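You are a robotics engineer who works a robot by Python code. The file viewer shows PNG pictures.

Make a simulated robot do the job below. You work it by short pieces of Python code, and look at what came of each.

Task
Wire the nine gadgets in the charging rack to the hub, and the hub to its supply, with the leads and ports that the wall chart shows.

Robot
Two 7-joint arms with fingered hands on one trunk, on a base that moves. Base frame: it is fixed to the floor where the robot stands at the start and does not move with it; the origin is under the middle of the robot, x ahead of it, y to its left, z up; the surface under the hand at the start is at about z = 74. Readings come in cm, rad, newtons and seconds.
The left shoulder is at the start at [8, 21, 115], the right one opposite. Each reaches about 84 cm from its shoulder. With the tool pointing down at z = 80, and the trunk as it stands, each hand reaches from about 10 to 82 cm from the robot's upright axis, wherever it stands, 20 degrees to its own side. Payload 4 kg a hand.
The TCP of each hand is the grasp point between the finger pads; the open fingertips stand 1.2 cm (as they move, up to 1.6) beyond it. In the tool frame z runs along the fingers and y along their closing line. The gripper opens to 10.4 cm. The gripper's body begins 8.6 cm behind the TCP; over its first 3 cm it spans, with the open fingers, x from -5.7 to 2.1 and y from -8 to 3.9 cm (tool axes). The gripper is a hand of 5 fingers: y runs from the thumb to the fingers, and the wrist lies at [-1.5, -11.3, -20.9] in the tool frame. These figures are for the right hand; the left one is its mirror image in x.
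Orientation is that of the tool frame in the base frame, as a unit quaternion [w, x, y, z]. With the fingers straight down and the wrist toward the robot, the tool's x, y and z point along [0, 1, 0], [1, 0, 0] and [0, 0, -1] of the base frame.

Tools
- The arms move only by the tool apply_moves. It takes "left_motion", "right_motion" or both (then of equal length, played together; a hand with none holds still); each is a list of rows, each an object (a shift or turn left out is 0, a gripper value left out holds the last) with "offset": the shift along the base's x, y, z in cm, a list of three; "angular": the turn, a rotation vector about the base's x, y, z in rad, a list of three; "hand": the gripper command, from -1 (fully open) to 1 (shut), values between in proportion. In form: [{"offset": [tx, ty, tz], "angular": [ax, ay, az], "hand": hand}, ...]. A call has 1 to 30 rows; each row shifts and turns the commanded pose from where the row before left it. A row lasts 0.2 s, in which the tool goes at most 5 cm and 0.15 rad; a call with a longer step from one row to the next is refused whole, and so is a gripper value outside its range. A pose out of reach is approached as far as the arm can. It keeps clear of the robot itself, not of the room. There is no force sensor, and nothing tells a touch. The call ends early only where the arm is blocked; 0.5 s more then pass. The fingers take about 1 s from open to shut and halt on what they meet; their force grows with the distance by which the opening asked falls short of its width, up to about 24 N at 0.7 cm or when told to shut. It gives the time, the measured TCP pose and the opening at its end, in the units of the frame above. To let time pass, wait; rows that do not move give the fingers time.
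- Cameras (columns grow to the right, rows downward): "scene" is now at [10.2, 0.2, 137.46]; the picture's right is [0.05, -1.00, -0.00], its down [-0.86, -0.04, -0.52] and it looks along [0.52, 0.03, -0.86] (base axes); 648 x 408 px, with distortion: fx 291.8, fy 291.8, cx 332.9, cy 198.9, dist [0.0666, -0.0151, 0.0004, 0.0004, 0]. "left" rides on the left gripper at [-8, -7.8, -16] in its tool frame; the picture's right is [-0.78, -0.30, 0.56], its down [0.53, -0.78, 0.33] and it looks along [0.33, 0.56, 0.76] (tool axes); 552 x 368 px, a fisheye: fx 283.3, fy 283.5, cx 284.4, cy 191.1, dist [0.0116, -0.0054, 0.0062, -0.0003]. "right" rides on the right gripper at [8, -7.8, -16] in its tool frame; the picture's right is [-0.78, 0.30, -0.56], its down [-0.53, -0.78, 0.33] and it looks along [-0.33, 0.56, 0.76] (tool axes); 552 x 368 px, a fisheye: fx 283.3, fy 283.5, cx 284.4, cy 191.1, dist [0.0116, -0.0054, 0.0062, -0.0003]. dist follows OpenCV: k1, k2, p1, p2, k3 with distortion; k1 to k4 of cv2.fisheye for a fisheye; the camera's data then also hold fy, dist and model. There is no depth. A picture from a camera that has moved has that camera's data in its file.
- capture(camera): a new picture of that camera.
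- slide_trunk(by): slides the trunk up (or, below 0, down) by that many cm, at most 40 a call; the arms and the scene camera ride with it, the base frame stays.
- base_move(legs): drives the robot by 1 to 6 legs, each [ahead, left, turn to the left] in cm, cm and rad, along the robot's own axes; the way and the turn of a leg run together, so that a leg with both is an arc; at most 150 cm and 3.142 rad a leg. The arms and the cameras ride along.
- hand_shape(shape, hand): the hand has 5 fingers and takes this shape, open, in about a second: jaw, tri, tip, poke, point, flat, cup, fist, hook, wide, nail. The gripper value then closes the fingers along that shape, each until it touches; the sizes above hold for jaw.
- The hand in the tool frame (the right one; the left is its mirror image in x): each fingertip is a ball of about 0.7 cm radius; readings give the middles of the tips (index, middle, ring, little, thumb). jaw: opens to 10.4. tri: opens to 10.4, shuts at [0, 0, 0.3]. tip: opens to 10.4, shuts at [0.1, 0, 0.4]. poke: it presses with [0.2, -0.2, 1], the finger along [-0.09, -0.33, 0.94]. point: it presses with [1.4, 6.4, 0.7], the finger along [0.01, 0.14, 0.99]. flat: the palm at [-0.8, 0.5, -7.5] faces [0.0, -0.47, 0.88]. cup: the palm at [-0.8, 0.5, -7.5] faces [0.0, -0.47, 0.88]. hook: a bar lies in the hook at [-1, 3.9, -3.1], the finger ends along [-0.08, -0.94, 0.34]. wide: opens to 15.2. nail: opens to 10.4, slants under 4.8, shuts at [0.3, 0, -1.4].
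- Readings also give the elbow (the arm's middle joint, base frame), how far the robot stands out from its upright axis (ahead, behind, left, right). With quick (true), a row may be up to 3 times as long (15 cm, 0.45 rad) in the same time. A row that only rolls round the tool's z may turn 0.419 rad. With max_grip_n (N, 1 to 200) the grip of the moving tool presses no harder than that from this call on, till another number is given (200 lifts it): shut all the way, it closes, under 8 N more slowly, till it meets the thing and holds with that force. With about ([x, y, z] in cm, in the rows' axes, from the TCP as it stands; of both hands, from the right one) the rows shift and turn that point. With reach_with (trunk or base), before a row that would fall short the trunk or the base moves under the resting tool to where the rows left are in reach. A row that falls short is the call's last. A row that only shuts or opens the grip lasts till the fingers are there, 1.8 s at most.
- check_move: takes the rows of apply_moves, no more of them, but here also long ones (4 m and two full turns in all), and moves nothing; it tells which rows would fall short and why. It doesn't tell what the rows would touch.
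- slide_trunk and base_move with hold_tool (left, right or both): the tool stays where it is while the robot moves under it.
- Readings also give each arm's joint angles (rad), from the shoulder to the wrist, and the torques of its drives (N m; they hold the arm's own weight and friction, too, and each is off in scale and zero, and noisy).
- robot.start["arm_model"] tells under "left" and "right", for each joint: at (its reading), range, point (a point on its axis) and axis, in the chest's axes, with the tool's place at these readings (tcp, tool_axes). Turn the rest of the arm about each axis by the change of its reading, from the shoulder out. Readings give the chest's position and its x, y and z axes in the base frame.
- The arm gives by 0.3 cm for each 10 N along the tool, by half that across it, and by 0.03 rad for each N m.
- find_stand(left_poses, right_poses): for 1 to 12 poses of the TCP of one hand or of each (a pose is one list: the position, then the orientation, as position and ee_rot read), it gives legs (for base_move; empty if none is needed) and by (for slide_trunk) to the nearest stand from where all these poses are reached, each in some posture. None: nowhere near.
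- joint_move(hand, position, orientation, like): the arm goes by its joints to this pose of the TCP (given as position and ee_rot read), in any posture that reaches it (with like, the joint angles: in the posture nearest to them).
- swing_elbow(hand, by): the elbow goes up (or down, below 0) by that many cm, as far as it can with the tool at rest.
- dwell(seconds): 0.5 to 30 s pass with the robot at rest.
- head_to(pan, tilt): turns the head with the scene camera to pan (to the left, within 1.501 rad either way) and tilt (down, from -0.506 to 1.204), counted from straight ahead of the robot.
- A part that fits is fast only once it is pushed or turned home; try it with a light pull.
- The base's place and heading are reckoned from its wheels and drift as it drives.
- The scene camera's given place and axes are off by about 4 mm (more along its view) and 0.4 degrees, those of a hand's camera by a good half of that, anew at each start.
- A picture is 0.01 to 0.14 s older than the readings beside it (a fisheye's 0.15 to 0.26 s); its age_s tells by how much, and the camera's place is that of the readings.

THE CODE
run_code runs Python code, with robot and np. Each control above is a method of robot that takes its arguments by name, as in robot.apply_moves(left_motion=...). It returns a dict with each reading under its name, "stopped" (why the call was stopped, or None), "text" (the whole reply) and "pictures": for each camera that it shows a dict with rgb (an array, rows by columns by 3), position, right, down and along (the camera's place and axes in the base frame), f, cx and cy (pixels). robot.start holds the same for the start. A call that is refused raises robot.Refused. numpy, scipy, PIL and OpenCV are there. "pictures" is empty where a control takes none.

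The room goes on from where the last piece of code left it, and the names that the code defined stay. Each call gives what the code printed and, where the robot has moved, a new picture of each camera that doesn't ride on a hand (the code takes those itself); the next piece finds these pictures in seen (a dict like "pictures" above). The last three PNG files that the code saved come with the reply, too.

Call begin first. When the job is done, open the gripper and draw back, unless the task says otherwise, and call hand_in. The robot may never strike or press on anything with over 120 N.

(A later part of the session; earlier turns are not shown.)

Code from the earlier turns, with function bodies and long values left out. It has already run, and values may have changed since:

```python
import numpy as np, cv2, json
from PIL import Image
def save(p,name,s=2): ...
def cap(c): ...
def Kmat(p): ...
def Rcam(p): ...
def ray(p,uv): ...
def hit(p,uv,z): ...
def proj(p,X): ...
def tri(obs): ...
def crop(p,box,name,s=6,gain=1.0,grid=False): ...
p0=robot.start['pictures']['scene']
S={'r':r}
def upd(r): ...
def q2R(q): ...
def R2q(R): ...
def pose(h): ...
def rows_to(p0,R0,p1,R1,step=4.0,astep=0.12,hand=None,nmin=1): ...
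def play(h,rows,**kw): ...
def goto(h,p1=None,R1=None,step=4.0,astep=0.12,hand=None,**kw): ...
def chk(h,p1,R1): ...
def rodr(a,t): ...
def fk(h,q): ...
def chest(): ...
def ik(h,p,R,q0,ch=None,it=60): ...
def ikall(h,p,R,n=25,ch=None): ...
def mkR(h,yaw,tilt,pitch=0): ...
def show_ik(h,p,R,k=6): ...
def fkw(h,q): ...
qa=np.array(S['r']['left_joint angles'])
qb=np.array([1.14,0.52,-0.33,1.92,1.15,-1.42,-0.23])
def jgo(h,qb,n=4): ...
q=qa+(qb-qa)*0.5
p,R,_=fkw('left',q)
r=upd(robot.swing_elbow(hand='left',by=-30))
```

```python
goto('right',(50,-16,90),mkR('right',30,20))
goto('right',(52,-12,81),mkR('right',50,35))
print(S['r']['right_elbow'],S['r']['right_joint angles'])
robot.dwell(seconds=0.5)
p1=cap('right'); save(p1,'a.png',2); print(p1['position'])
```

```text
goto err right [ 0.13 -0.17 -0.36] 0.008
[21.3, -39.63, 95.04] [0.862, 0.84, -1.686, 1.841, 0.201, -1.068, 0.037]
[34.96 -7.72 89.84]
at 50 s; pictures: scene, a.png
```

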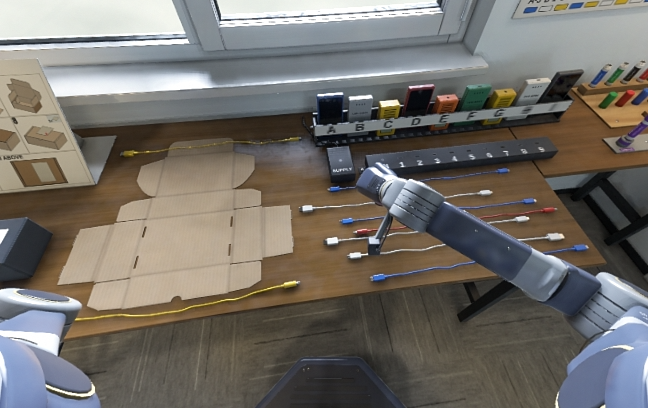

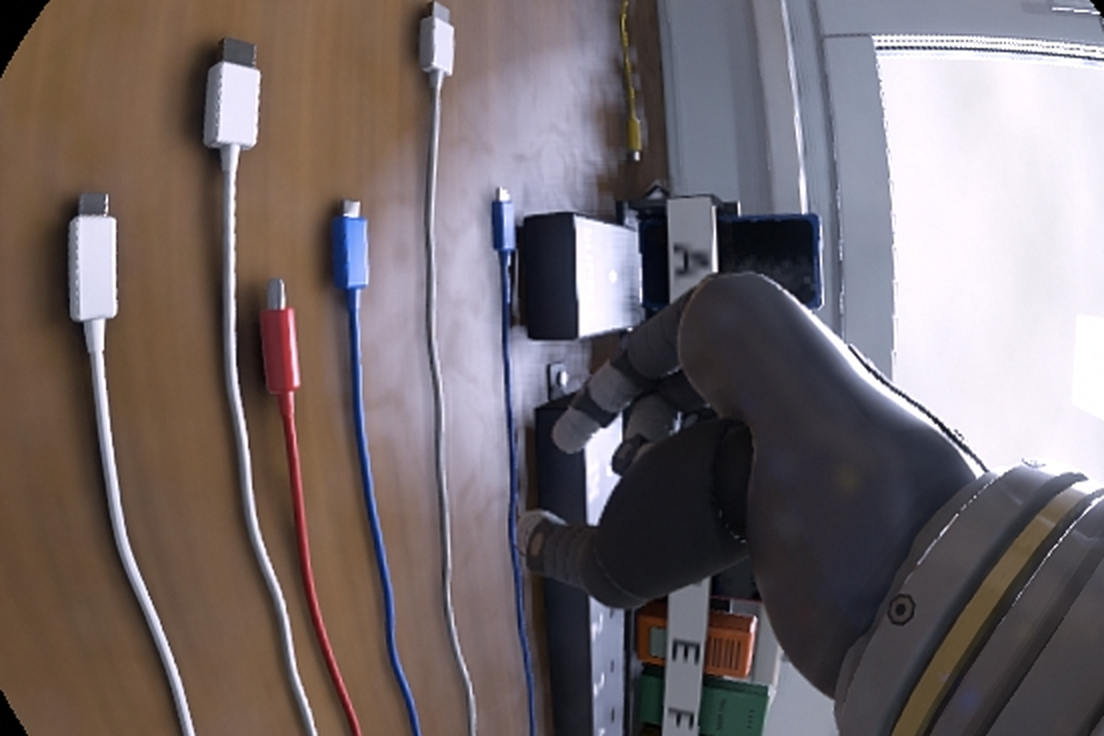

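```python
def ortho(p,xr,yr,z,s=40,name=None,gain=1.0,grid=True):
    # image up = +X, image right = -Y
    xs=np.arange(xr[1],xr[0],-1/s); ys=np.arange(yr[1],yr[0],-1/s)
    Y,X=np.meshgrid(ys,xs); uv=proj(p,np.c_[X.ravel(),Y.ravel(),np.full(X.size,z)]).astype(np.float32)
    a=cv2.remap(p['rgb'],uv[:,0].reshape(X.shape),uv[:,1].reshape(X.shape),cv2.INTER_CUBIC)
    if gain!=1: a=(255*(a/255.)**(1/gain)).astype(np.uint8)
    a=np.ascontiguousarray(a)
    if grid:
        st=1 if s>=35 else (2 if s>=18 else 5)
        for x in range(int(np.ceil(xr[0]/st))*st,int(xr[1])+1,st):
            v=int((xr[1]-x)*s); cv2.line(a,(0,v),(8,v),(0,255,0),1); cv2.putText(a,str(x),(10,v+4),0,.4,(0,255,0),1)
            for y in range(int(np.ceil(yr[0]/st))*st,int(yr[1])+1,st):
                cv2.circle(a,(int((yr[1]-y)*s),v),1,(0,255,0),-1)
        for y in range(int(np.ceil(yr[0]/st))*st,int(yr[1])+1,st):
            u=int((yr[1]-y)*s); cv2.line(a,(u,0),(u,8),(0,255,0),1); cv2.putText(a,str(y),(u-12,20),0,.4,(0,255,0),1)
    if name: Image.fromarray(a).save(name)
    return a
def snap(c='right',w=0.5):
    upd(robot.dwell(seconds=w)); p=cap(c); p['tool']=pose(c) if c!='scene' else None; return p
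goto('right',(55,-14,96),mkR('right',50,20))
goto('right',(70,-14,95),mkR('right',50,15))
p2=snap(); save(p2,'a.png',2); print(p2['position'])
```

```text
goto err right [-0.33 -0.3   0.02] 0.005
[ 55.68 -12.58 108.41]
at 53 s; pictures: scene, a.png
```

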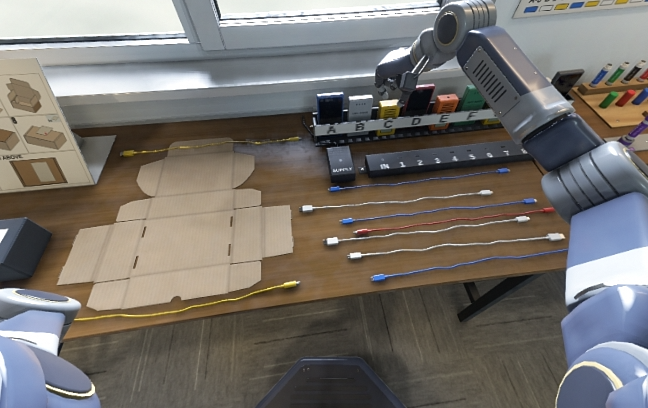

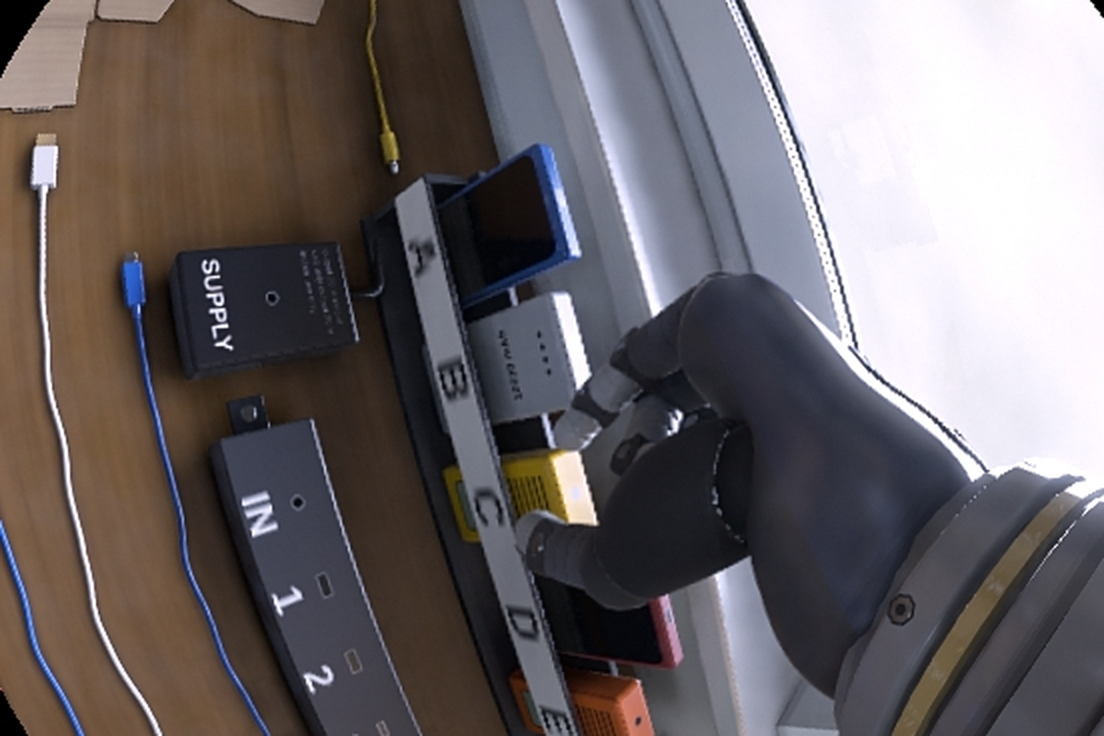

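```python
goto('right',(66,-28,93),mkR('right',20,5))
p3=snap(); save(p3,'a.png',2); print(p3['position'])
goto('right',(70,-2,97),mkR('right',45,0))
p4=snap(); save(p4,'b.png',2); print(p4['position'])
```

```text
[ 55.63 -21.77 108.34]
goto err right [0.31 0.14 0.15] 0.007
[ 59.06  -1.72 113.05]
at 58 s; pictures: scene, a.png, b.png
```

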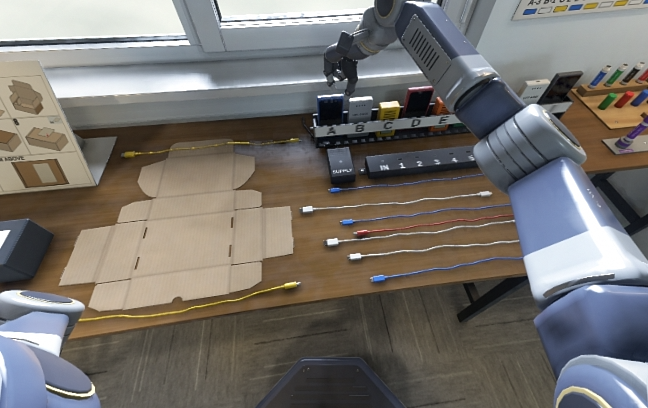

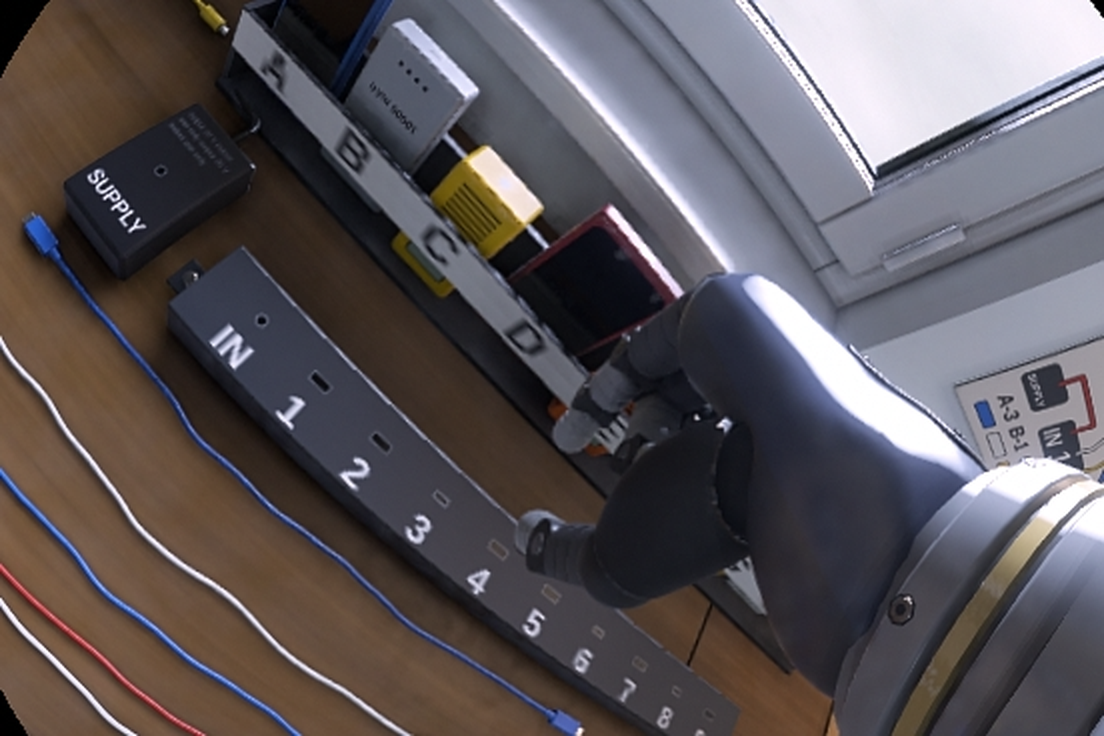

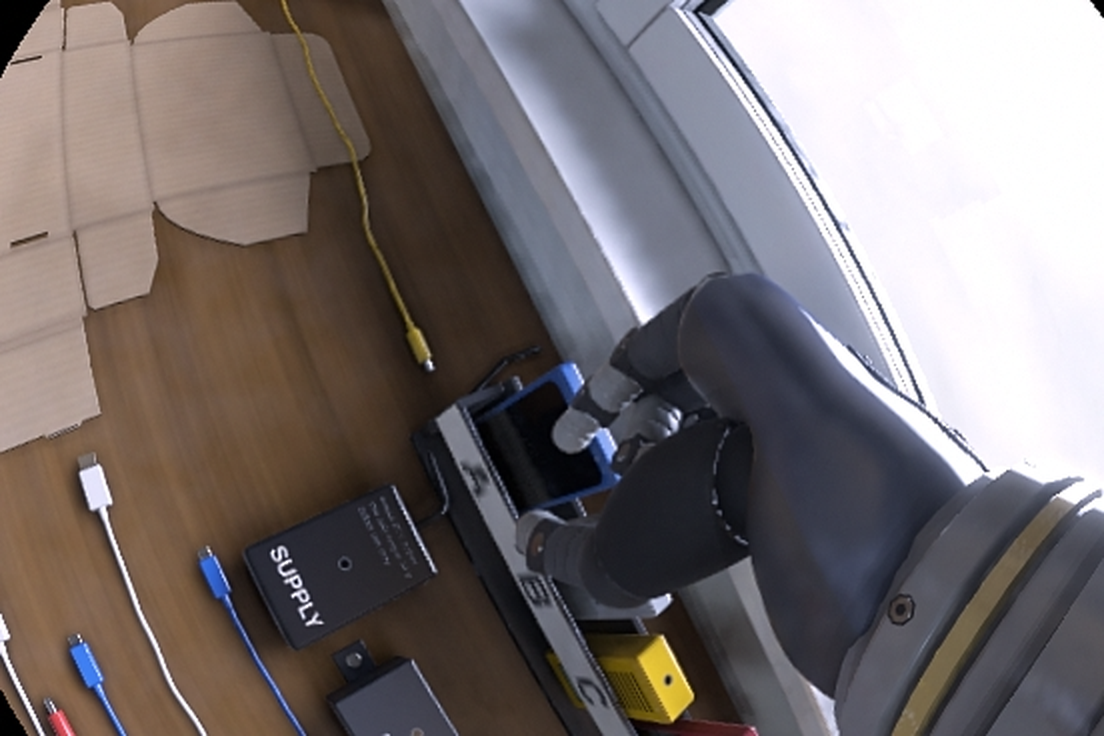

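```python
def h2(u,v): return ((u+.5)/2-.5,(v+.5)/2-.5)
print('supply',tri([(p2,h2(272,298)),(p3,h2(161,171)),(p4,h2(345,564))]))
print('IN',tri([(p2,h2(298,502)),(p3,h2(262,320))]))
print('1',tri([(p2,h2(324,586)),(p3,h2(320,382))]))
print('2',tri([(p2,h2(353,661)),(p3,h2(380,443))]))
print('C',tri([(p2,h2(578,494)),(p4,h2(668,680))]))
print('yplug',tri([(p2,h2(394,167)),(p3,h2(223,30)),(p4,h2(431,366))]))
print('Acorner',tri([(p2,h2(541,145)),(p4,h2(566,365))]))
print('cardcorner',tri([(p2,h2(76,106)),(p4,h2(100,413))]))
print('rack corner',tri([(p2,h2(424,179)),(p3,h2(243,11)),(p4,h2(455,403))]))
goto('right',(64,12,97),mkR('right',0,0))
goto('right',(72,12,88),mkR('right',0,10))
p5=snap(); save(p5,'a.png',2); print(p5['position'])
```

```text
supply (array([67.07, -2.17, 76.91]), [[-0.3, 1.3], [-0.4, -0.6], [0.2, -0.5]])
IN (array([ 67.79, -14.  ,  75.99]), [[0.1, 0.0], [-0.0, 0.0]])
1 (array([ 68.38, -19.14,  76.26]), [[0.2, -0.0], [-0.2, 0.1]])
2 (array([ 69.24, -24.27,  75.94]), [[-0.1, 0.0], [0.1, -0.1]])
C (array([ 80.95, -15.99,  85.93]), [[-0.3, -0.1], [0.3, 0.1]])
yplug (array([78.45, 10.26, 74.44]), [[0.1, 0.7], [0.4, -0.5], [-0.8, -0.2]])
Acorner (array([78.86,  4.37, 89.43]), [[0.7, 0.3], [-0.8, -0.1]])
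cardcorner (array([53.67, 11.22, 74.25]), [[-0.7, -0.3], [0.7, 0.1]])
rack corner (array([76.2 ,  5.43, 81.02]), [[-1.0, 0.5], [0.2, -0.6], [0.5, -0.1]])
goto err right [-0.11 -0.45 -0.03] 0.002
goto err right [-2.82 -0.17  3.14] 0.069
[ 61.46  21.72 106.18]
at 62 s; pictures: scene, a.png
```

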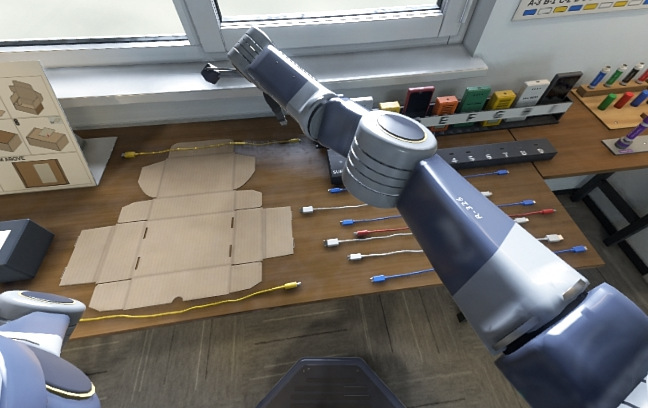

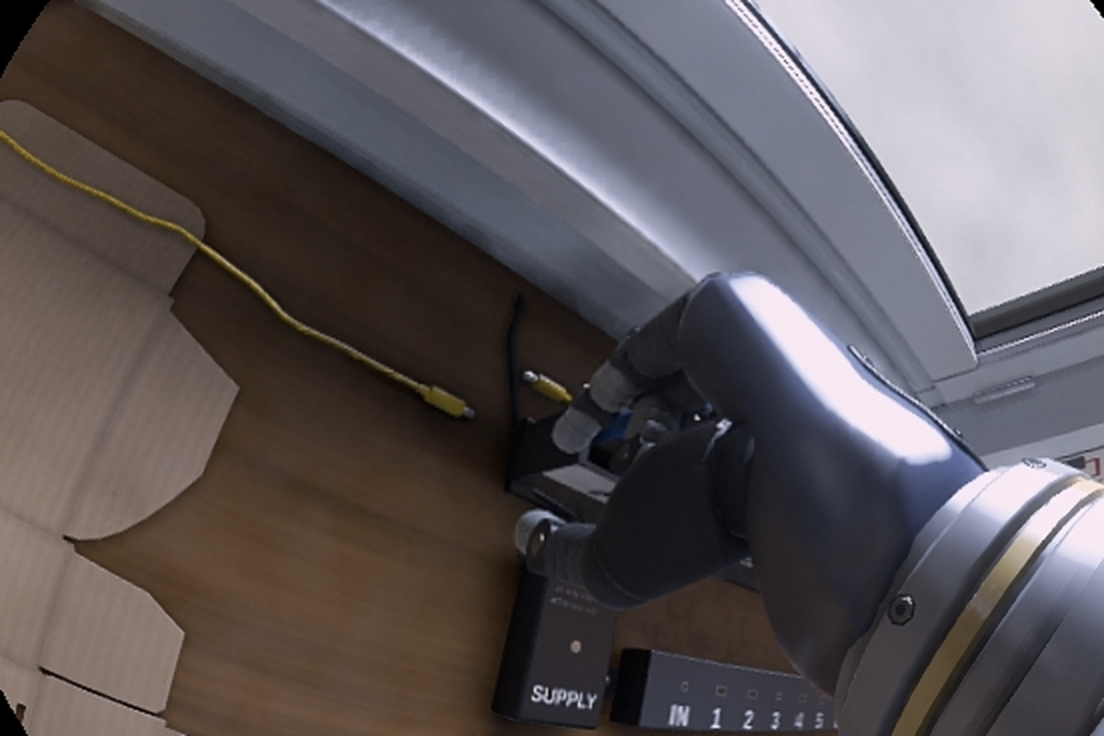

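```python
goto('right',(52,0,100),mkR('right',10,0))
r=upd(robot.base_move(legs=[[12,12,0.14]]))
print(r['robot x, y, heading'],r['right_position'],r['left_position'])
goto('right',(74,4,100),mkR('right',8,0))
p6=snap(); save(p6,'a.png',2); print(p6['position'])
```

```text
goto err right [-0.31 -0.17 -0.16] 0.007
[11.29, 12.59, 0.147] [62.51, 20.37, 99.89] [38.06, 79.05, 121.71]
[ 65.05  10.86 116.2 ]
at 68 s; pictures: scene, a.png
```

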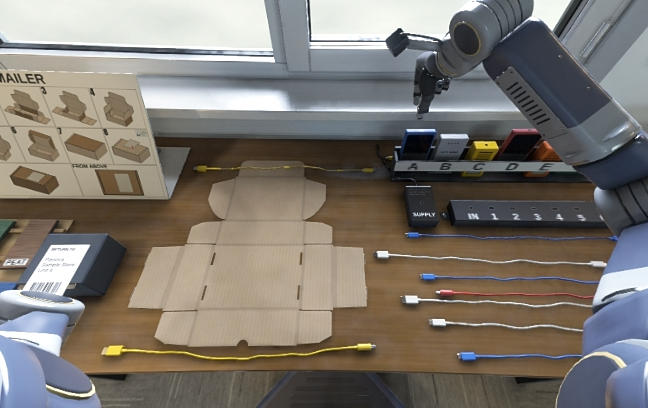

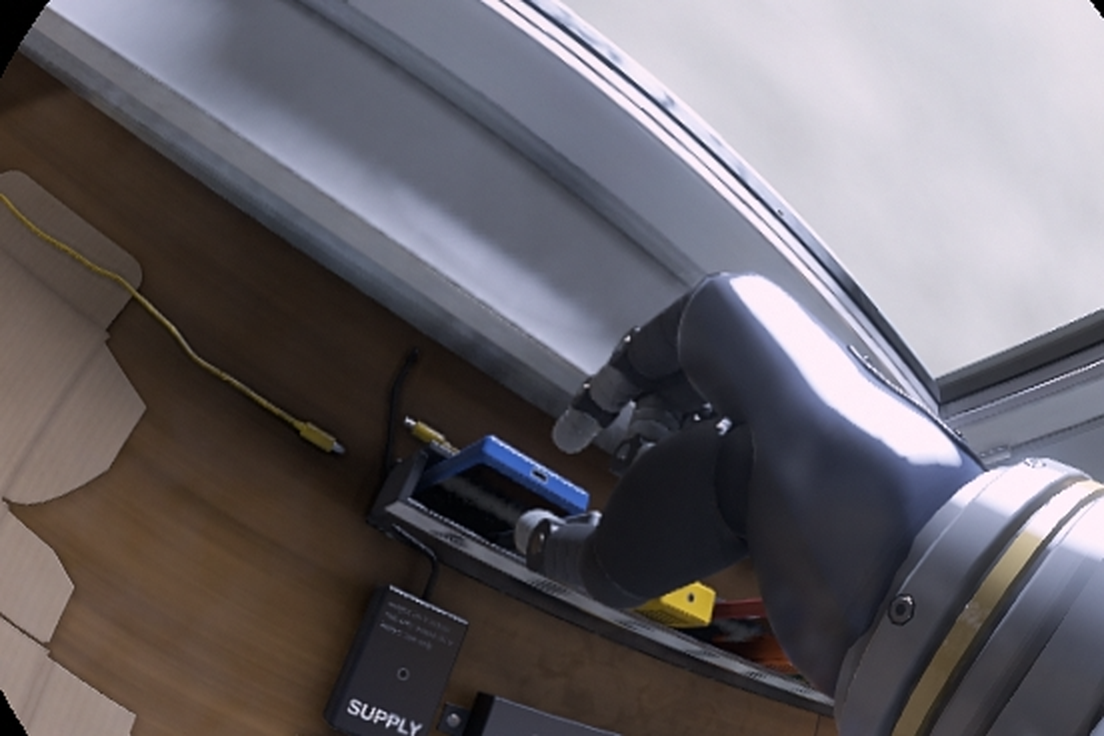

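```python
goto('right',(73,20,84),mkR('right',8,25))
p7=snap(); save(p7,'a.png',2); print(p7['position'])
ps=cap('scene'); crop(ps,(300,20,460,200),'b.png',5,grid=True)
```

```text
goto err right [-0.12 -0.34 -0.43] 0.005
[63.2  32.36 94.72]
at 70 s; pictures: scene, a.png, b.png
```

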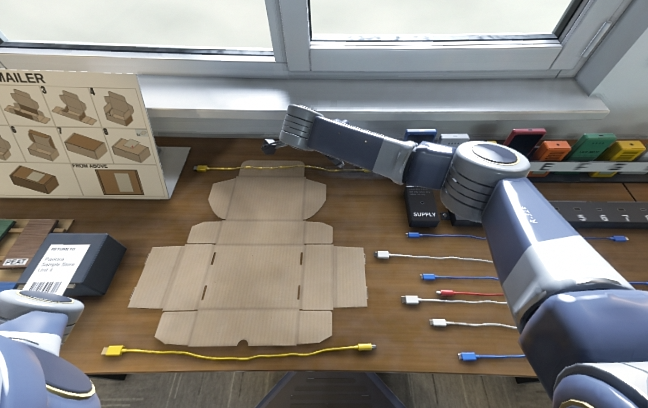

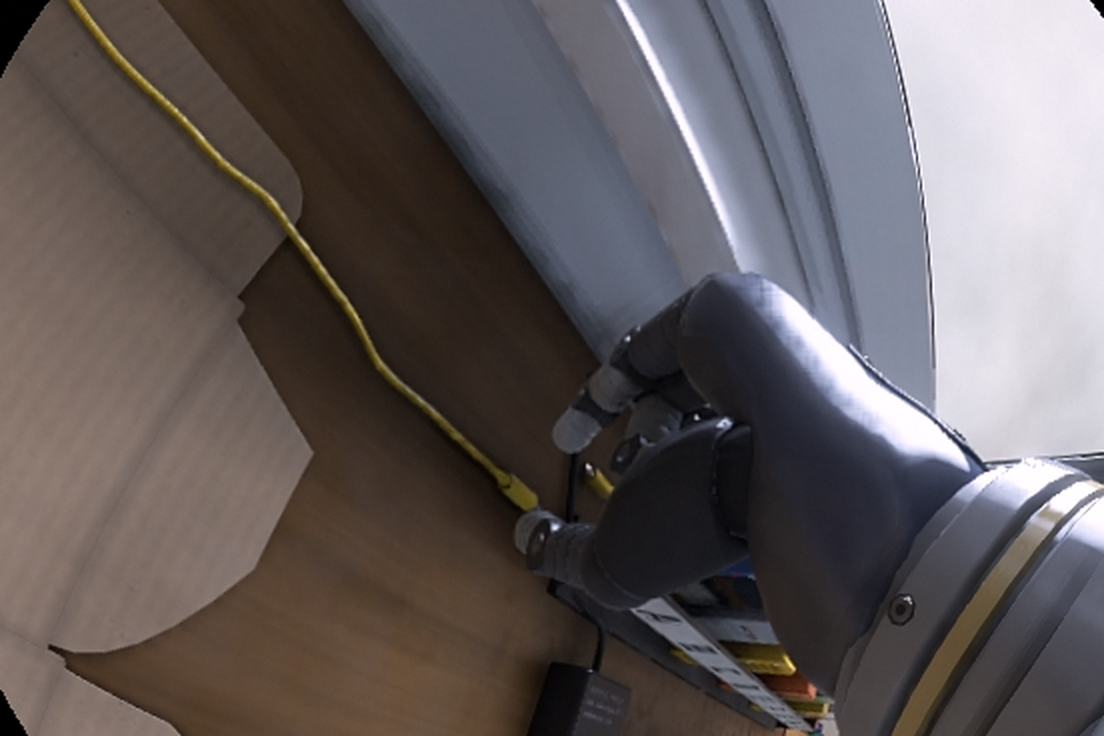

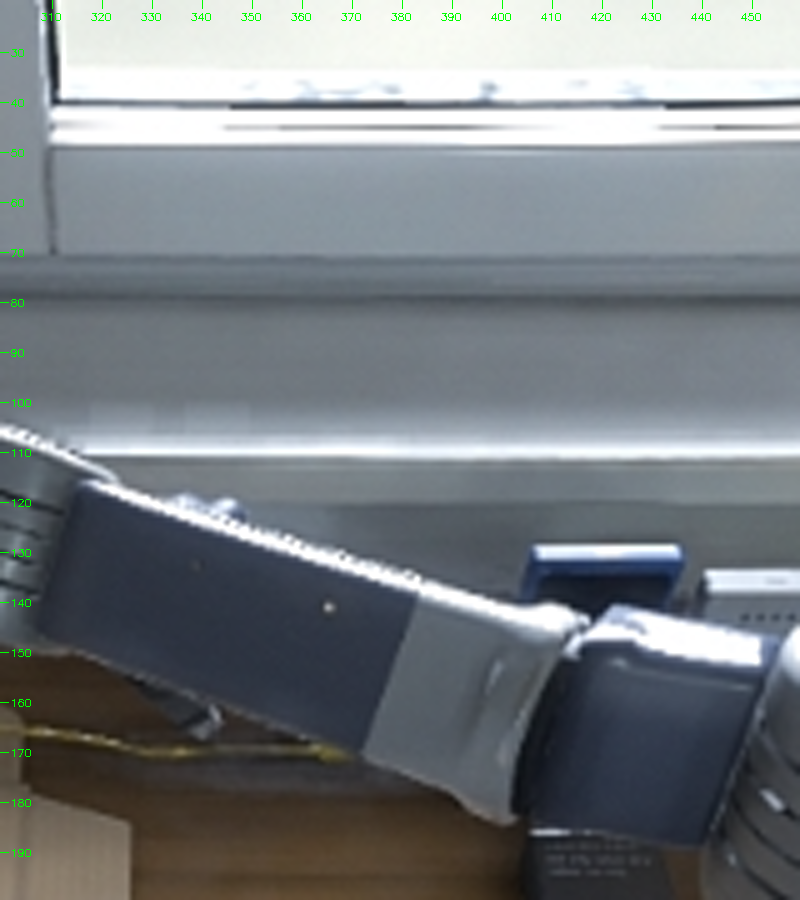

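```python
print(S['r']['right_elbow'],S['r']['right_joint angles'])
TH=np.radians(8.3); U=np.array([np.cos(TH),np.sin(TH),0]); V=np.array([-np.sin(TH),np.cos(TH),0]); Z=np.array([0,0,1.])
def line2(obs):
    A=np.zeros((2,2));b=np.zeros(2)
    for p,uv in obs:
        d=ray(p,uv)[0]; d=np.array([d@U,d[2]]); d/=np.linalg.norm(d); o=np.array([p['position']@U,p['position'][2]])
        M=np.eye(2)-np.outer(d,d); A+=M; b+=M@o
    return np.linalg.solve(A,b)
print('sill top edge',line2([(ps,(380,110)),(p7,h2(690,143))]))
print('sill bottom edge',line2([(ps,(380,120)),(p7,h2(610,140))]))
print('table back',line2([(ps,(250,138)),(p7,h2(470,180)),(p6,h2(250,235))]))
print('sill back',line2([(ps,(380,79)),(p7,h2(768,150))]))
X,e=tri([(p6,h2(409,423)),(p7,h2(589,470))]); print(X,e,X@U,X@V)
X=hit(p6,[h2(409,423),h2(430,434),h2(340,450),h2(250,235),h2(368,520),h2(395,462)],74.4); print(X,X@U,X@V)
```

```text
[50.52, -3.22, 105.68] [-0.054, 1.255, -1.475, 0.974, 0.487, -1.48, 0.972]
sill top edge [89.45 87.43]
sill bottom edge [89.57 83.98]
table back [88.68 77.16]
sill back [102.5  88.2]
[83.82  6.96 74.54] [[0.1, -0.3], [-0.2, 0.3]] 83.95201919754996 -5.209223707128227
[[83.84  6.93 74.4 ]
 [84.26  5.02 74.4 ]
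 [78.42  9.97 74.4 ]
 [87.15 27.44 74.4 ]
 [75.44  5.18 74.4 ]
 [80.48  6.01 74.4 ]] [83.96 84.1  79.04 90.2  75.4  80.5 ] [-5.24 -7.19 -1.46 14.57 -5.77 -5.67]
at 70 s; pictures: none, as the robot has not moved
```

```python
def T(u,v,z): return U*u+V*v+Z*z
def toT(X):
    X=np.array(X); return np.stack([X@U,X@V,X[...,2]],-1)
def TR(h,yaw,tilt,pitch=0): return mkR(h,yaw+np.degrees(TH),tilt,pitch)
def orthoT(p,ur,vr,z,s=40,name=None,gain=1.0,grid=True):
    q=dict(p)
    for k in ['position','right','down','along']: q[k]=toT(p[k])
    return ortho(q,ur,vr,z,s,name,gain,grid)
goto('right',T(80,6,94),TR('right',0,25))
print(chk('right',T(84,-8,96),TR('right',-30,25))['text'])
goto('right',T(84,-8,96),TR('right',-30,25))
p8=snap(); save(p8,'a.png',2); print(toT(p8['position']))
orthoT(p8,(74,92),(-14,4),74.4,45,'b.png',gain=1.6);
```

```text
every row is in reach
right fingertips at the last pose, as now bent (base frame): [[86.3, 3.4, 95.9], [84.6, 5.6, 100.9], [83.9, 4.7, 102.3], [83.5, 4.0, 103.5], [82.5, 5.0, 96.0]]
goto err right [0.19 0.23 0.14] 0.007
[ 84.5    8.28 107.09]
at 74 s; pictures: scene, a.png, b.png
```

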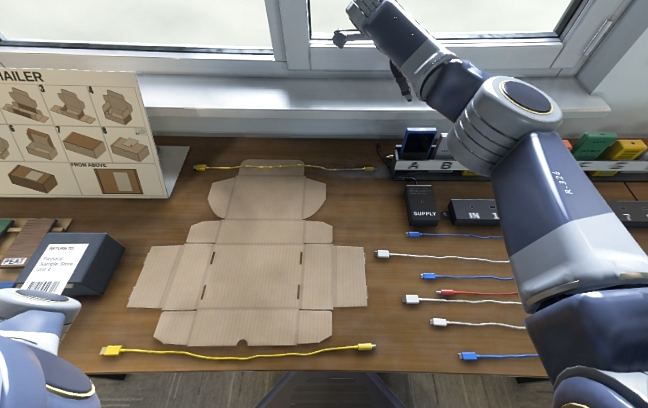

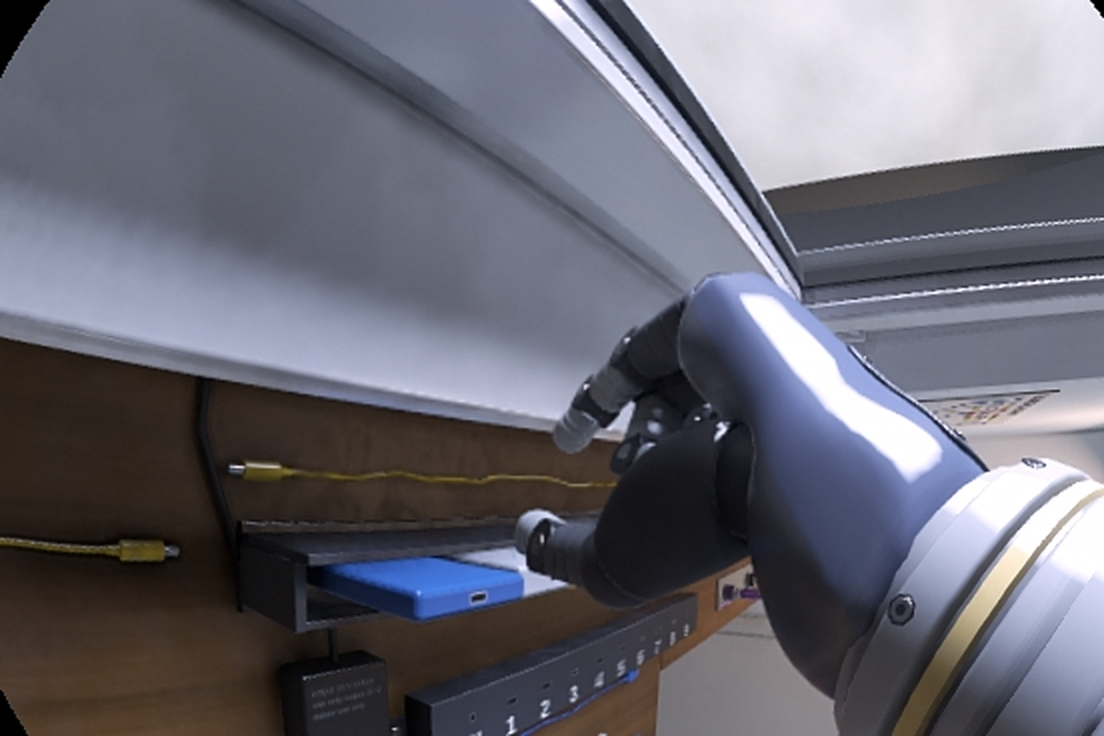

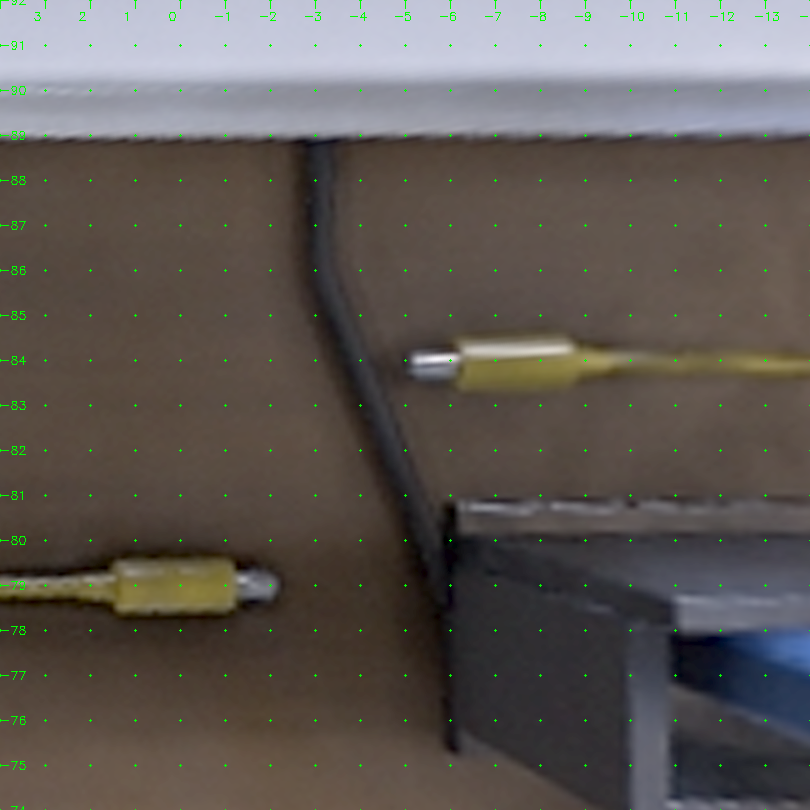

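```python
def r2(p,uv):
    d=toT(ray(p,uv)[0]); o=toT(p['position']); return o,d
for nm,p,uv in [('p8 sil',p8,h2(200,377)),('p8 sil',p8,h2(400,408)),('ps top',ps,(380,110)),('ps bot',ps,(380,120)),('ps table',ps,(250,138)),('p7 top',p7,h2(690,143)),('p7 bot',p7,h2(610,140)),('p7 table',p7,h2(470,180)),('p6 table',p6,h2(250,235))]:
    o,d=r2(p,uv)
    print(nm,o,[ (z,round(o[0]+d[0]*(z-o[2])/d[2],1)) for z in (74,80,83,85,87,88,90)])
crop(p6,(60,40,260,200),'a.png',5,gain=1.5,grid=True);
```

```text
p8 sil [ 84.5    8.28 107.09] [(74, np.float64(88.9)), (80, np.float64(88.1)), (83, np.float64(87.7)), (85, np.float64(87.5)), (87, np.float64(87.2)), (88, np.float64(87.1)), (90, np.float64(86.8))]
p8 sil [ 84.5    8.28 107.09] [(74, np.float64(89.2)), (80, np.float64(88.4)), (83, np.float64(87.9)), (85, np.float64(87.6)), (87, np.float64(87.4)), (88, np.float64(87.2)), (90, np.float64(86.9))]
ps top [ 23.68  11.08 138.26] [(74, np.float64(106.8)), (80, np.float64(99.1)), (83, np.float64(95.2)), (85, np.float64(92.6)), (87, np.float64(90.0)), (88, np.float64(88.7)), (90, np.float64(86.1))]
ps bot [ 23.68  11.08 138.26] [(74, np.float64(101.7)), (80, np.float64(94.4)), (83, np.float64(90.8)), (85, np.float64(88.3)), (87, np.float64(85.9)), (88, np.float64(84.7)), (90, np.float64(82.3))]
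ps table [ 23.68  11.08 138.26] [(74, np.float64(92.8)), (80, np.float64(86.4)), (83, np.float64(83.1)), (85, np.float64(81.0)), (87, np.float64(78.8)), (88, np.float64(77.8)), (90, np.float64(75.6))]
p7 top [67.21 22.9  94.72] [(74, np.float64(130.5)), (80, np.float64(112.1)), (83, np.float64(103.0)), (85, np.float64(96.9)), (87, np.float64(90.8)), (88, np.float64(87.7)), (90, np.float64(81.6))]
p7 bot [67.21 22.9  94.72] [(74, np.float64(110.4)), (80, np.float64(97.9)), (83, np.float64(91.6)), (85, np.float64(87.5)), (87, np.float64(83.3)), (88, np.float64(81.2)), (90, np.float64(77.0))]
p7 table [67.21 22.9  94.72] [(74, np.float64(91.7)), (80, np.float64(84.6)), (83, np.float64(81.1)), (85, np.float64(78.7)), (87, np.float64(76.3)), (88, np.float64(75.2)), (90, np.float64(72.8))]
p6 table [ 65.94   1.36 116.2 ] [(74, np.float64(90.4)), (80, np.float64(86.9)), (83, np.float64(85.2)), (85, np.float64(84.0)), (87, np.float64(82.9)), (88, np.float64(82.3)), (90, np.float64(81.1))]
at 74 s; pictures: a.png
```

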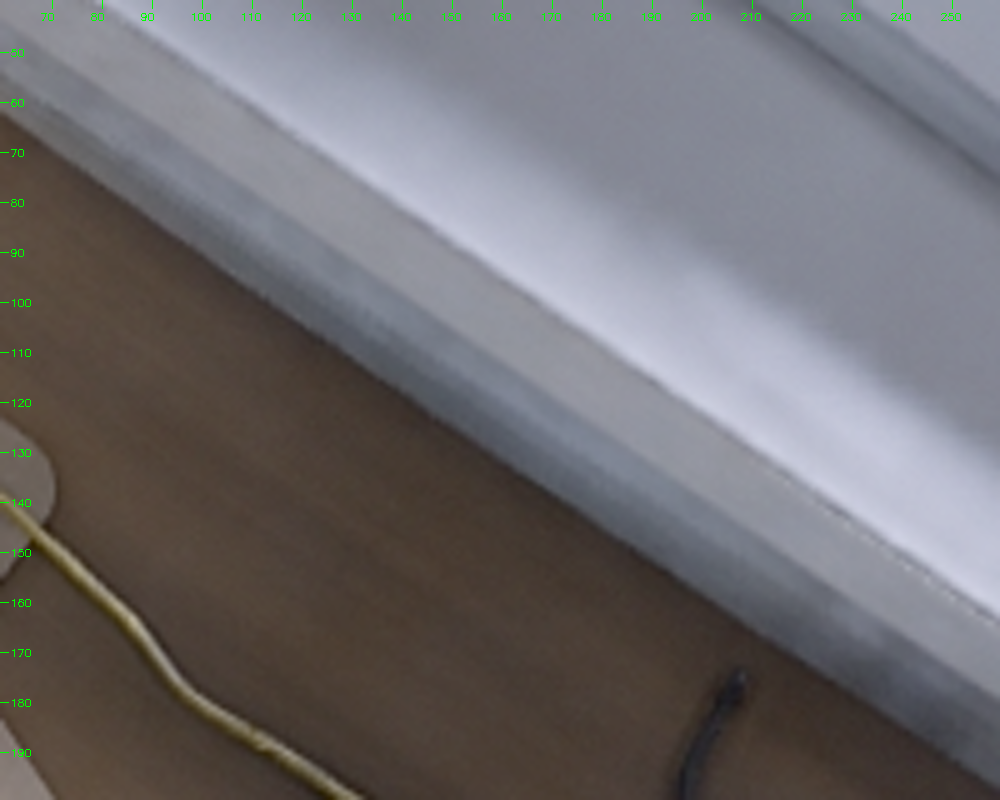

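```python
goto('right',T(72,0,104),TR('right',0,10))
upd(robot.apply_moves(right_motion=[{'hand':0.58}]))
Rv=TR('right',20,-80)
print(chk('right',T(58,8,105),Rv)['text'])
goto('right',T(58,8,105),Rv)
print(S['r']['right_opening'],S['r']['right_fingertips'],S['r']['right_elbow'])
ps=snap('scene'); tp,tR=pose('right')
def orthoTool(p,tp,tR,ax,r0,r1,c,s=30,name=None,gain=1.0):
    # ax: three tool axes (rows=up axis, left axis, normal)
    M=tR@np.array(ax,float).T
    q=dict(p); q['position']=(p['position']-tp)@M
    for k in ['right','down','along']: q[k]=p[k]@M
    return ortho(q,r0,r1,c,s,name,gain)
orthoTool(ps,tp,tR,[[0,1,0],[0,0,1],[1,0,0]],(-14,8),(-24,4),0,30,'a.png',1.3);
```

```text
every row is in reach
right fingertips at the last pose, as now bent (base frame): [[57.6, 17.4, 104.9], [58.2, 11.8, 104.9], [58.5, 10.7, 103.5], [58.8, 9.9, 102.4], [54.5, 15.6, 105.0]]
2.09 [[-0.04, 1.83, 0.37], [-0.87, -0.37, -4.65], [-2.58, -0.67, -5.58], [-3.66, -0.82, -6.16], [-0.06, -1.91, 0.25]] [33.77, -14.98, 88.61]
at 81 s; pictures: scene, a.png
```

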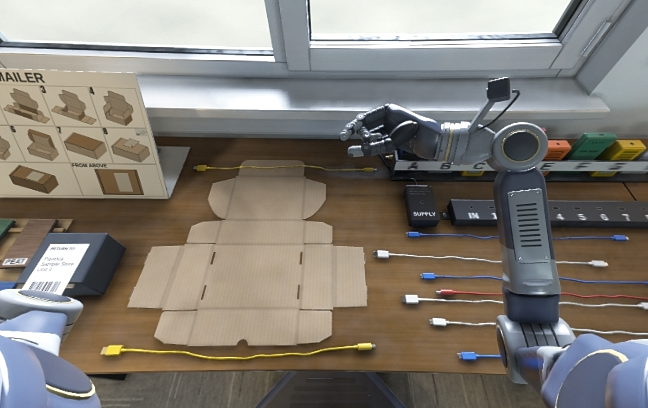

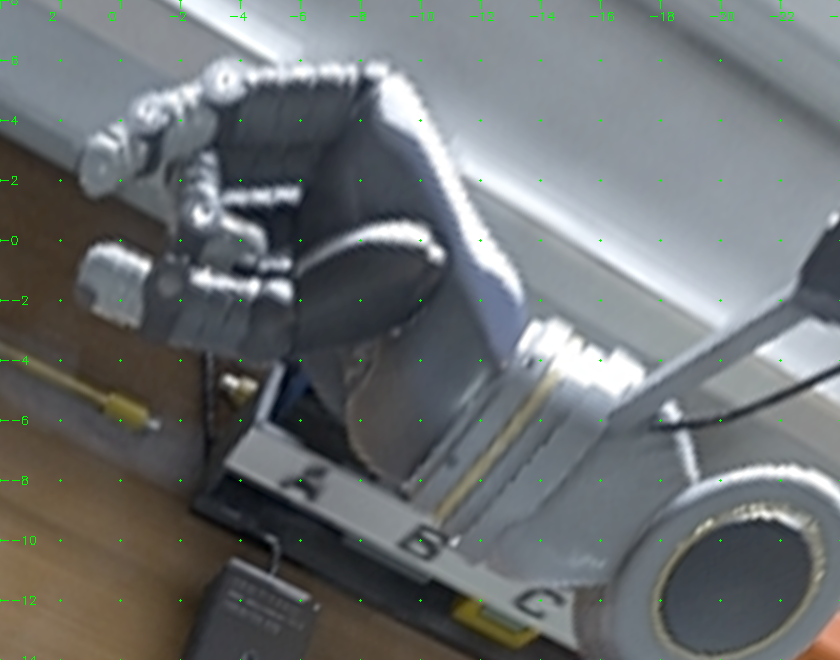

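```python
def RfromXZ(x,z):
    x=np.array(x,float);x/=np.linalg.norm(x); z=np.array(z,float); z-=x*(x@z); z/=np.linalg.norm(z); return np.stack([x,np.cross(z,x),z],1)
upd(robot.head_to(pan=0,tilt=0.6))
camp=cap('scene')['position']; print(toT(camp))
pt=T(52,14,118)
Rv=RfromXZ(camp-pt+V*4,V)
print(chk('right',pt,Rv)['text'])
goto('right',pt,Rv)
ps=snap('scene'); tp,tR=pose('right')
a=orthoTool(ps,tp,tR,[[0,1,0],[0,0,1],[1,0,0]],(-12,8),(-20,4),0,30,'a.png',1.3);
```

```text
[ 25.2   10.97 140.98]
every row is in reach
right fingertips at the last pose, as now bent (base frame): [[50.7, 22.0, 119.3], [50.6, 16.8, 117.2], [51.7, 16.0, 115.9], [52.6, 15.5, 115.1], [48.3, 21.5, 116.5]]
at 85 s; pictures: scene, a.png
```

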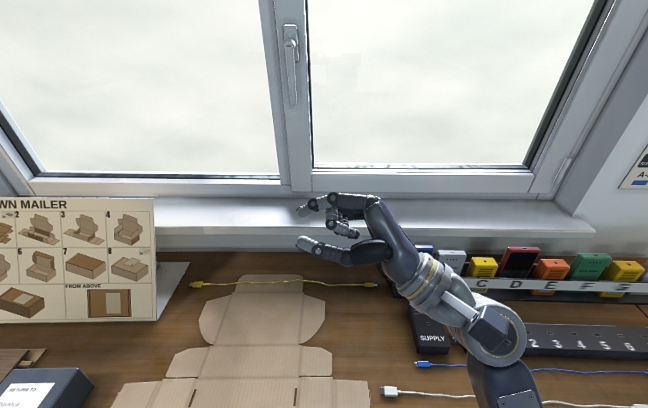

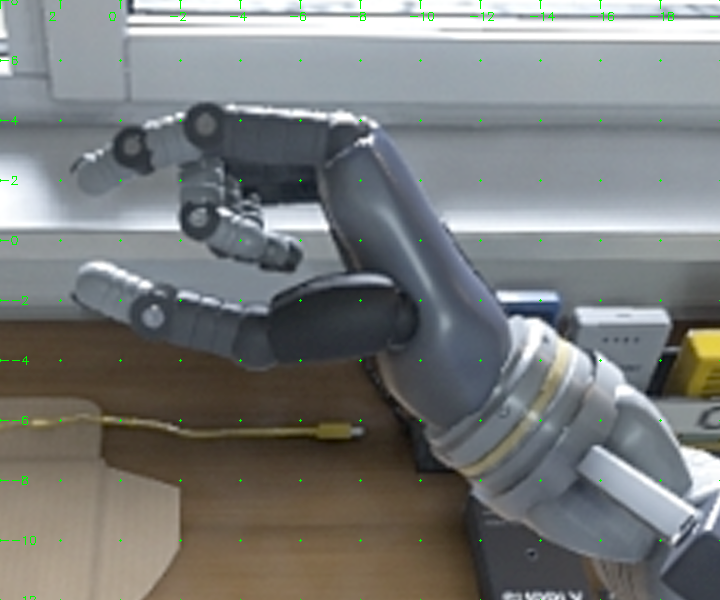

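```python
yv=(pt-camp-V*4); yv/=np.linalg.norm(yv); zv=V-yv*(V@yv); zv/=np.linalg.norm(zv)
Rv2=np.stack([np.cross(yv,zv),yv,zv],1)
print(chk('right',pt+U*4,Rv2)['text'])
goto('right',pt+U*4,Rv2)
ps=snap('scene'); tp,tR=pose('right')
a=orthoTool(ps,tp,tR,[[1,0,0],[0,0,1],[0,-1,0]],(-9,12),(-20,4),0,30,'a.png',1.3);
print(S['r']['right_joint angles'],S['r']['right_elbow'])
```

```text
every row is in reach
right fingertips at the last pose, as now bent (base frame): [[54.7, 22.5, 116.9], [53.0, 17.2, 117.7], [51.9, 16.1, 116.6], [51.1, 15.4, 115.8], [51.9, 22.1, 119.3]]
[0.26, 0.956, -0.426, 2.093, 1.063, -1.616, 2.213] [45.57, -10.73, 96.51]
at 88 s; pictures: scene, a.png
```

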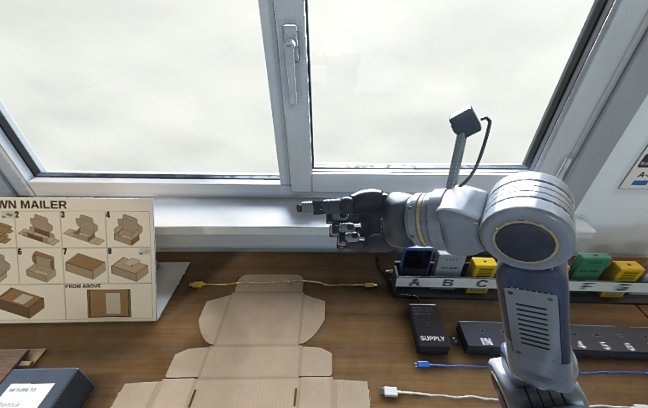

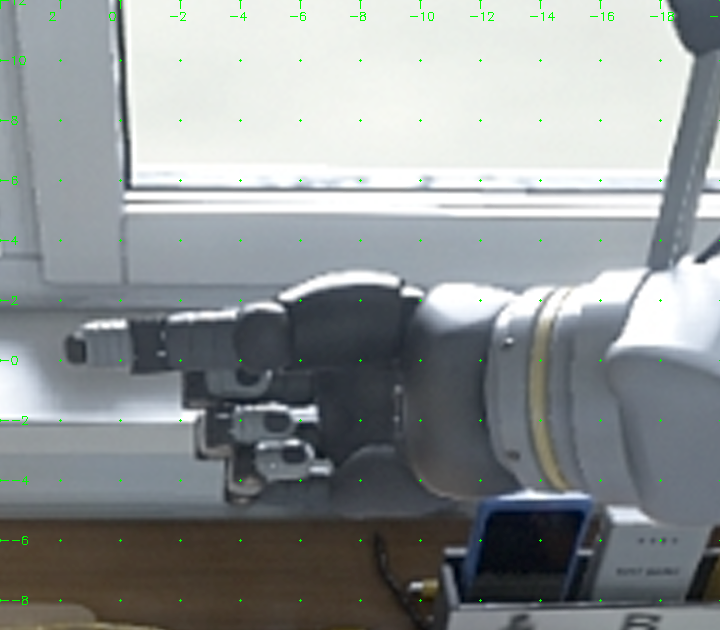

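```python
def base():
    x,y,h=S['r']['robot x, y, heading']; return toT(np.array([x,y,0.]))[:2],h-TH
print(base())
upd(robot.head_to(pan=0,tilt=0.95))
goto('right',T(52,-22,106),TR('right',30,-10,-20))
print(S['r']['right_joint angles'],toT(S['r']['right_elbow']))
def chest_at(u,v,z=115,dh=0):
    return T(u+0.7,v,z),rodr(Z,TH+dh)
for bu,bv,z in [(18,-10,115),(18,-15,108),(16,-20,108)]:
    ch=chest_at(bu,bv,z); o=ikall('left',T(84,-7.3,74.9),TR('left',0,-40),ch=ch)
    print(bu,bv,z)
    for m,q in o[:3]: print('  ',round(m,2),q,toT(ch[1]@fk('left',q)[2][3]+ch[0]))
print(toT(hit(p0,[(462,298),(468,293),(478,284),(545,259),(617,249),(306,329),(355,329)],0)))
print(toT(hit(p0,[(617,249),(175,285),(562,159),(535,108)],74)))
```

```text
(array([12.99, 10.82]), np.float64(0.002137672084470632))
[1.401, 0.904, -0.532, 1.929, 1.602, -1.756, -0.225] [ 24.1  -32.72  95.16]
18 -10 115
   0.84 [ 0.21  0.7  -0.63  0.87  0.95 -0.69  0.22] [43.87 15.95 91.01]
   0.83 [-0.58  1.01  1.55  0.87 -0.12 -0.97 -0.6 ] [46.48 -4.47 98.95]
   0.83 [-0.52  0.82  1.11  0.87  0.16 -0.97 -0.37] [44.1  -1.17 94.04]
18 -15 108
   1.03 [ 0.25  0.69 -0.43  1.07  0.83 -0.97  0.22] [43.49 11.39 83.84]
   1.03 [ 0.35  0.73 -0.61  1.07  0.91 -0.91  0.28] [43.74 13.55 84.59]
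   1.02 [ 0.21  0.68 -0.34  1.07  0.79 -0.99  0.2 ] [43.42 10.4  83.6 ]
16 -20 108
   0.89 [ 0.59  1.01 -1.23  0.93  1.49 -0.69  0.22] [44.13 16.69 91.51]
   0.89 [ 0.62  1.21 -1.66  0.93  1.95 -0.49  0.17] [46.15 19.17 97.73]
   0.89 [ 0.43  0.82 -0.66  0.93  1.08 -0.91  0.13] [43.01 10.88 86.5 ]
[[  35.31  -61.73    0.  ]
 [  37.22  -65.12    0.  ]
 [  40.77  -70.98    0.  ]
 [  49.78 -106.11    0.  ]
 [  51.92 -141.17    0.  ]
 [  28.78    8.73    0.  ]
 [  26.79  -12.2     0.  ]]
[[ 29.42 -65.86  74.  ]
 [ 30.19  30.49  74.  ]
 [ 54.73 -66.7   74.  ]
 [ 74.15 -68.24  74.  ]]
at 94 s; pictures: scene
```

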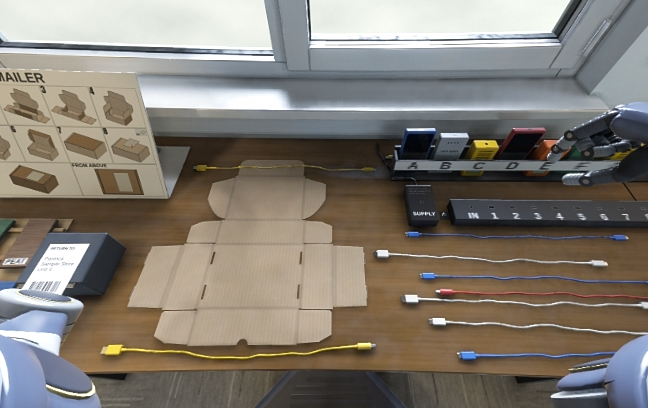

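```python
def base_to(u,v,dh=0.0):
    (bu,bv),bh=base(); d=np.array([u-bu,v-bv]); c,s=np.cos(bh),np.sin(bh)
    a=c*d[0]+s*d[1]; l=-s*d[0]+c*d[1]; t=dh-bh
    legs=[]
    if abs(t)<0.03: legs=[[float(a),float(l),float(t)]]
    else: legs=[[float(a),float(l),0.0],[0.0,0.0,float(t)]]
    r=upd(robot.base_move(legs=legs)); print('base',base()); return r
base_to(16.5,-12)
views=[]
for (u,v,z,yaw,tilt) in [(66,-36,92,20,5),(72,-30,90,40,20),(70,-26,86,60,25),(66,-22,85,90,30),(62,-40,86,0,20)]:
    goto('right',T(u,v,z+0),TR('right',yaw,tilt)) if z>=92 or u<=70 else goto('right',T(u,v,z+4),TR('right',yaw,tilt))
    p=snap(); views.append(p); print(toT(p['position']),toT(S['r']['right_elbow']))
Image.fromarray(np.vstack([np.hstack([views[0]['rgb'],views[1]['rgb']]),np.hstack([views[2]['rgb'],views[3]['rgb']]),np.hstack([views[4]['rgb'],views[4]['rgb']*0])])).save('a.png')
```

```text
base (array([ 16.18, -12.44]), np.float64(-0.0008623279155293706))
[ 55.57 -29.66 107.27] [ 35.11 -52.35  94.4 ]
goto err right [-0.25  0.02 -0.31] 0.004
[ 57.58 -24.77 105.89] [ 41.39 -51.66  98.74]
goto err right [ 0.13 -0.01  0.47] 0.01
[ 54.15 -25.86  97.46] [ 37.27 -50.98  95.01]
goto err right [ 0.11  0.01 -0.3 ] 0.003
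[ 51.13 -29.7   94.46] [ 35.24 -52.59  95.03]
[ 54.24 -26.9   98.23] [ 29.6  -47.26  88.99]
at 109 s; pictures: scene, a.png
```

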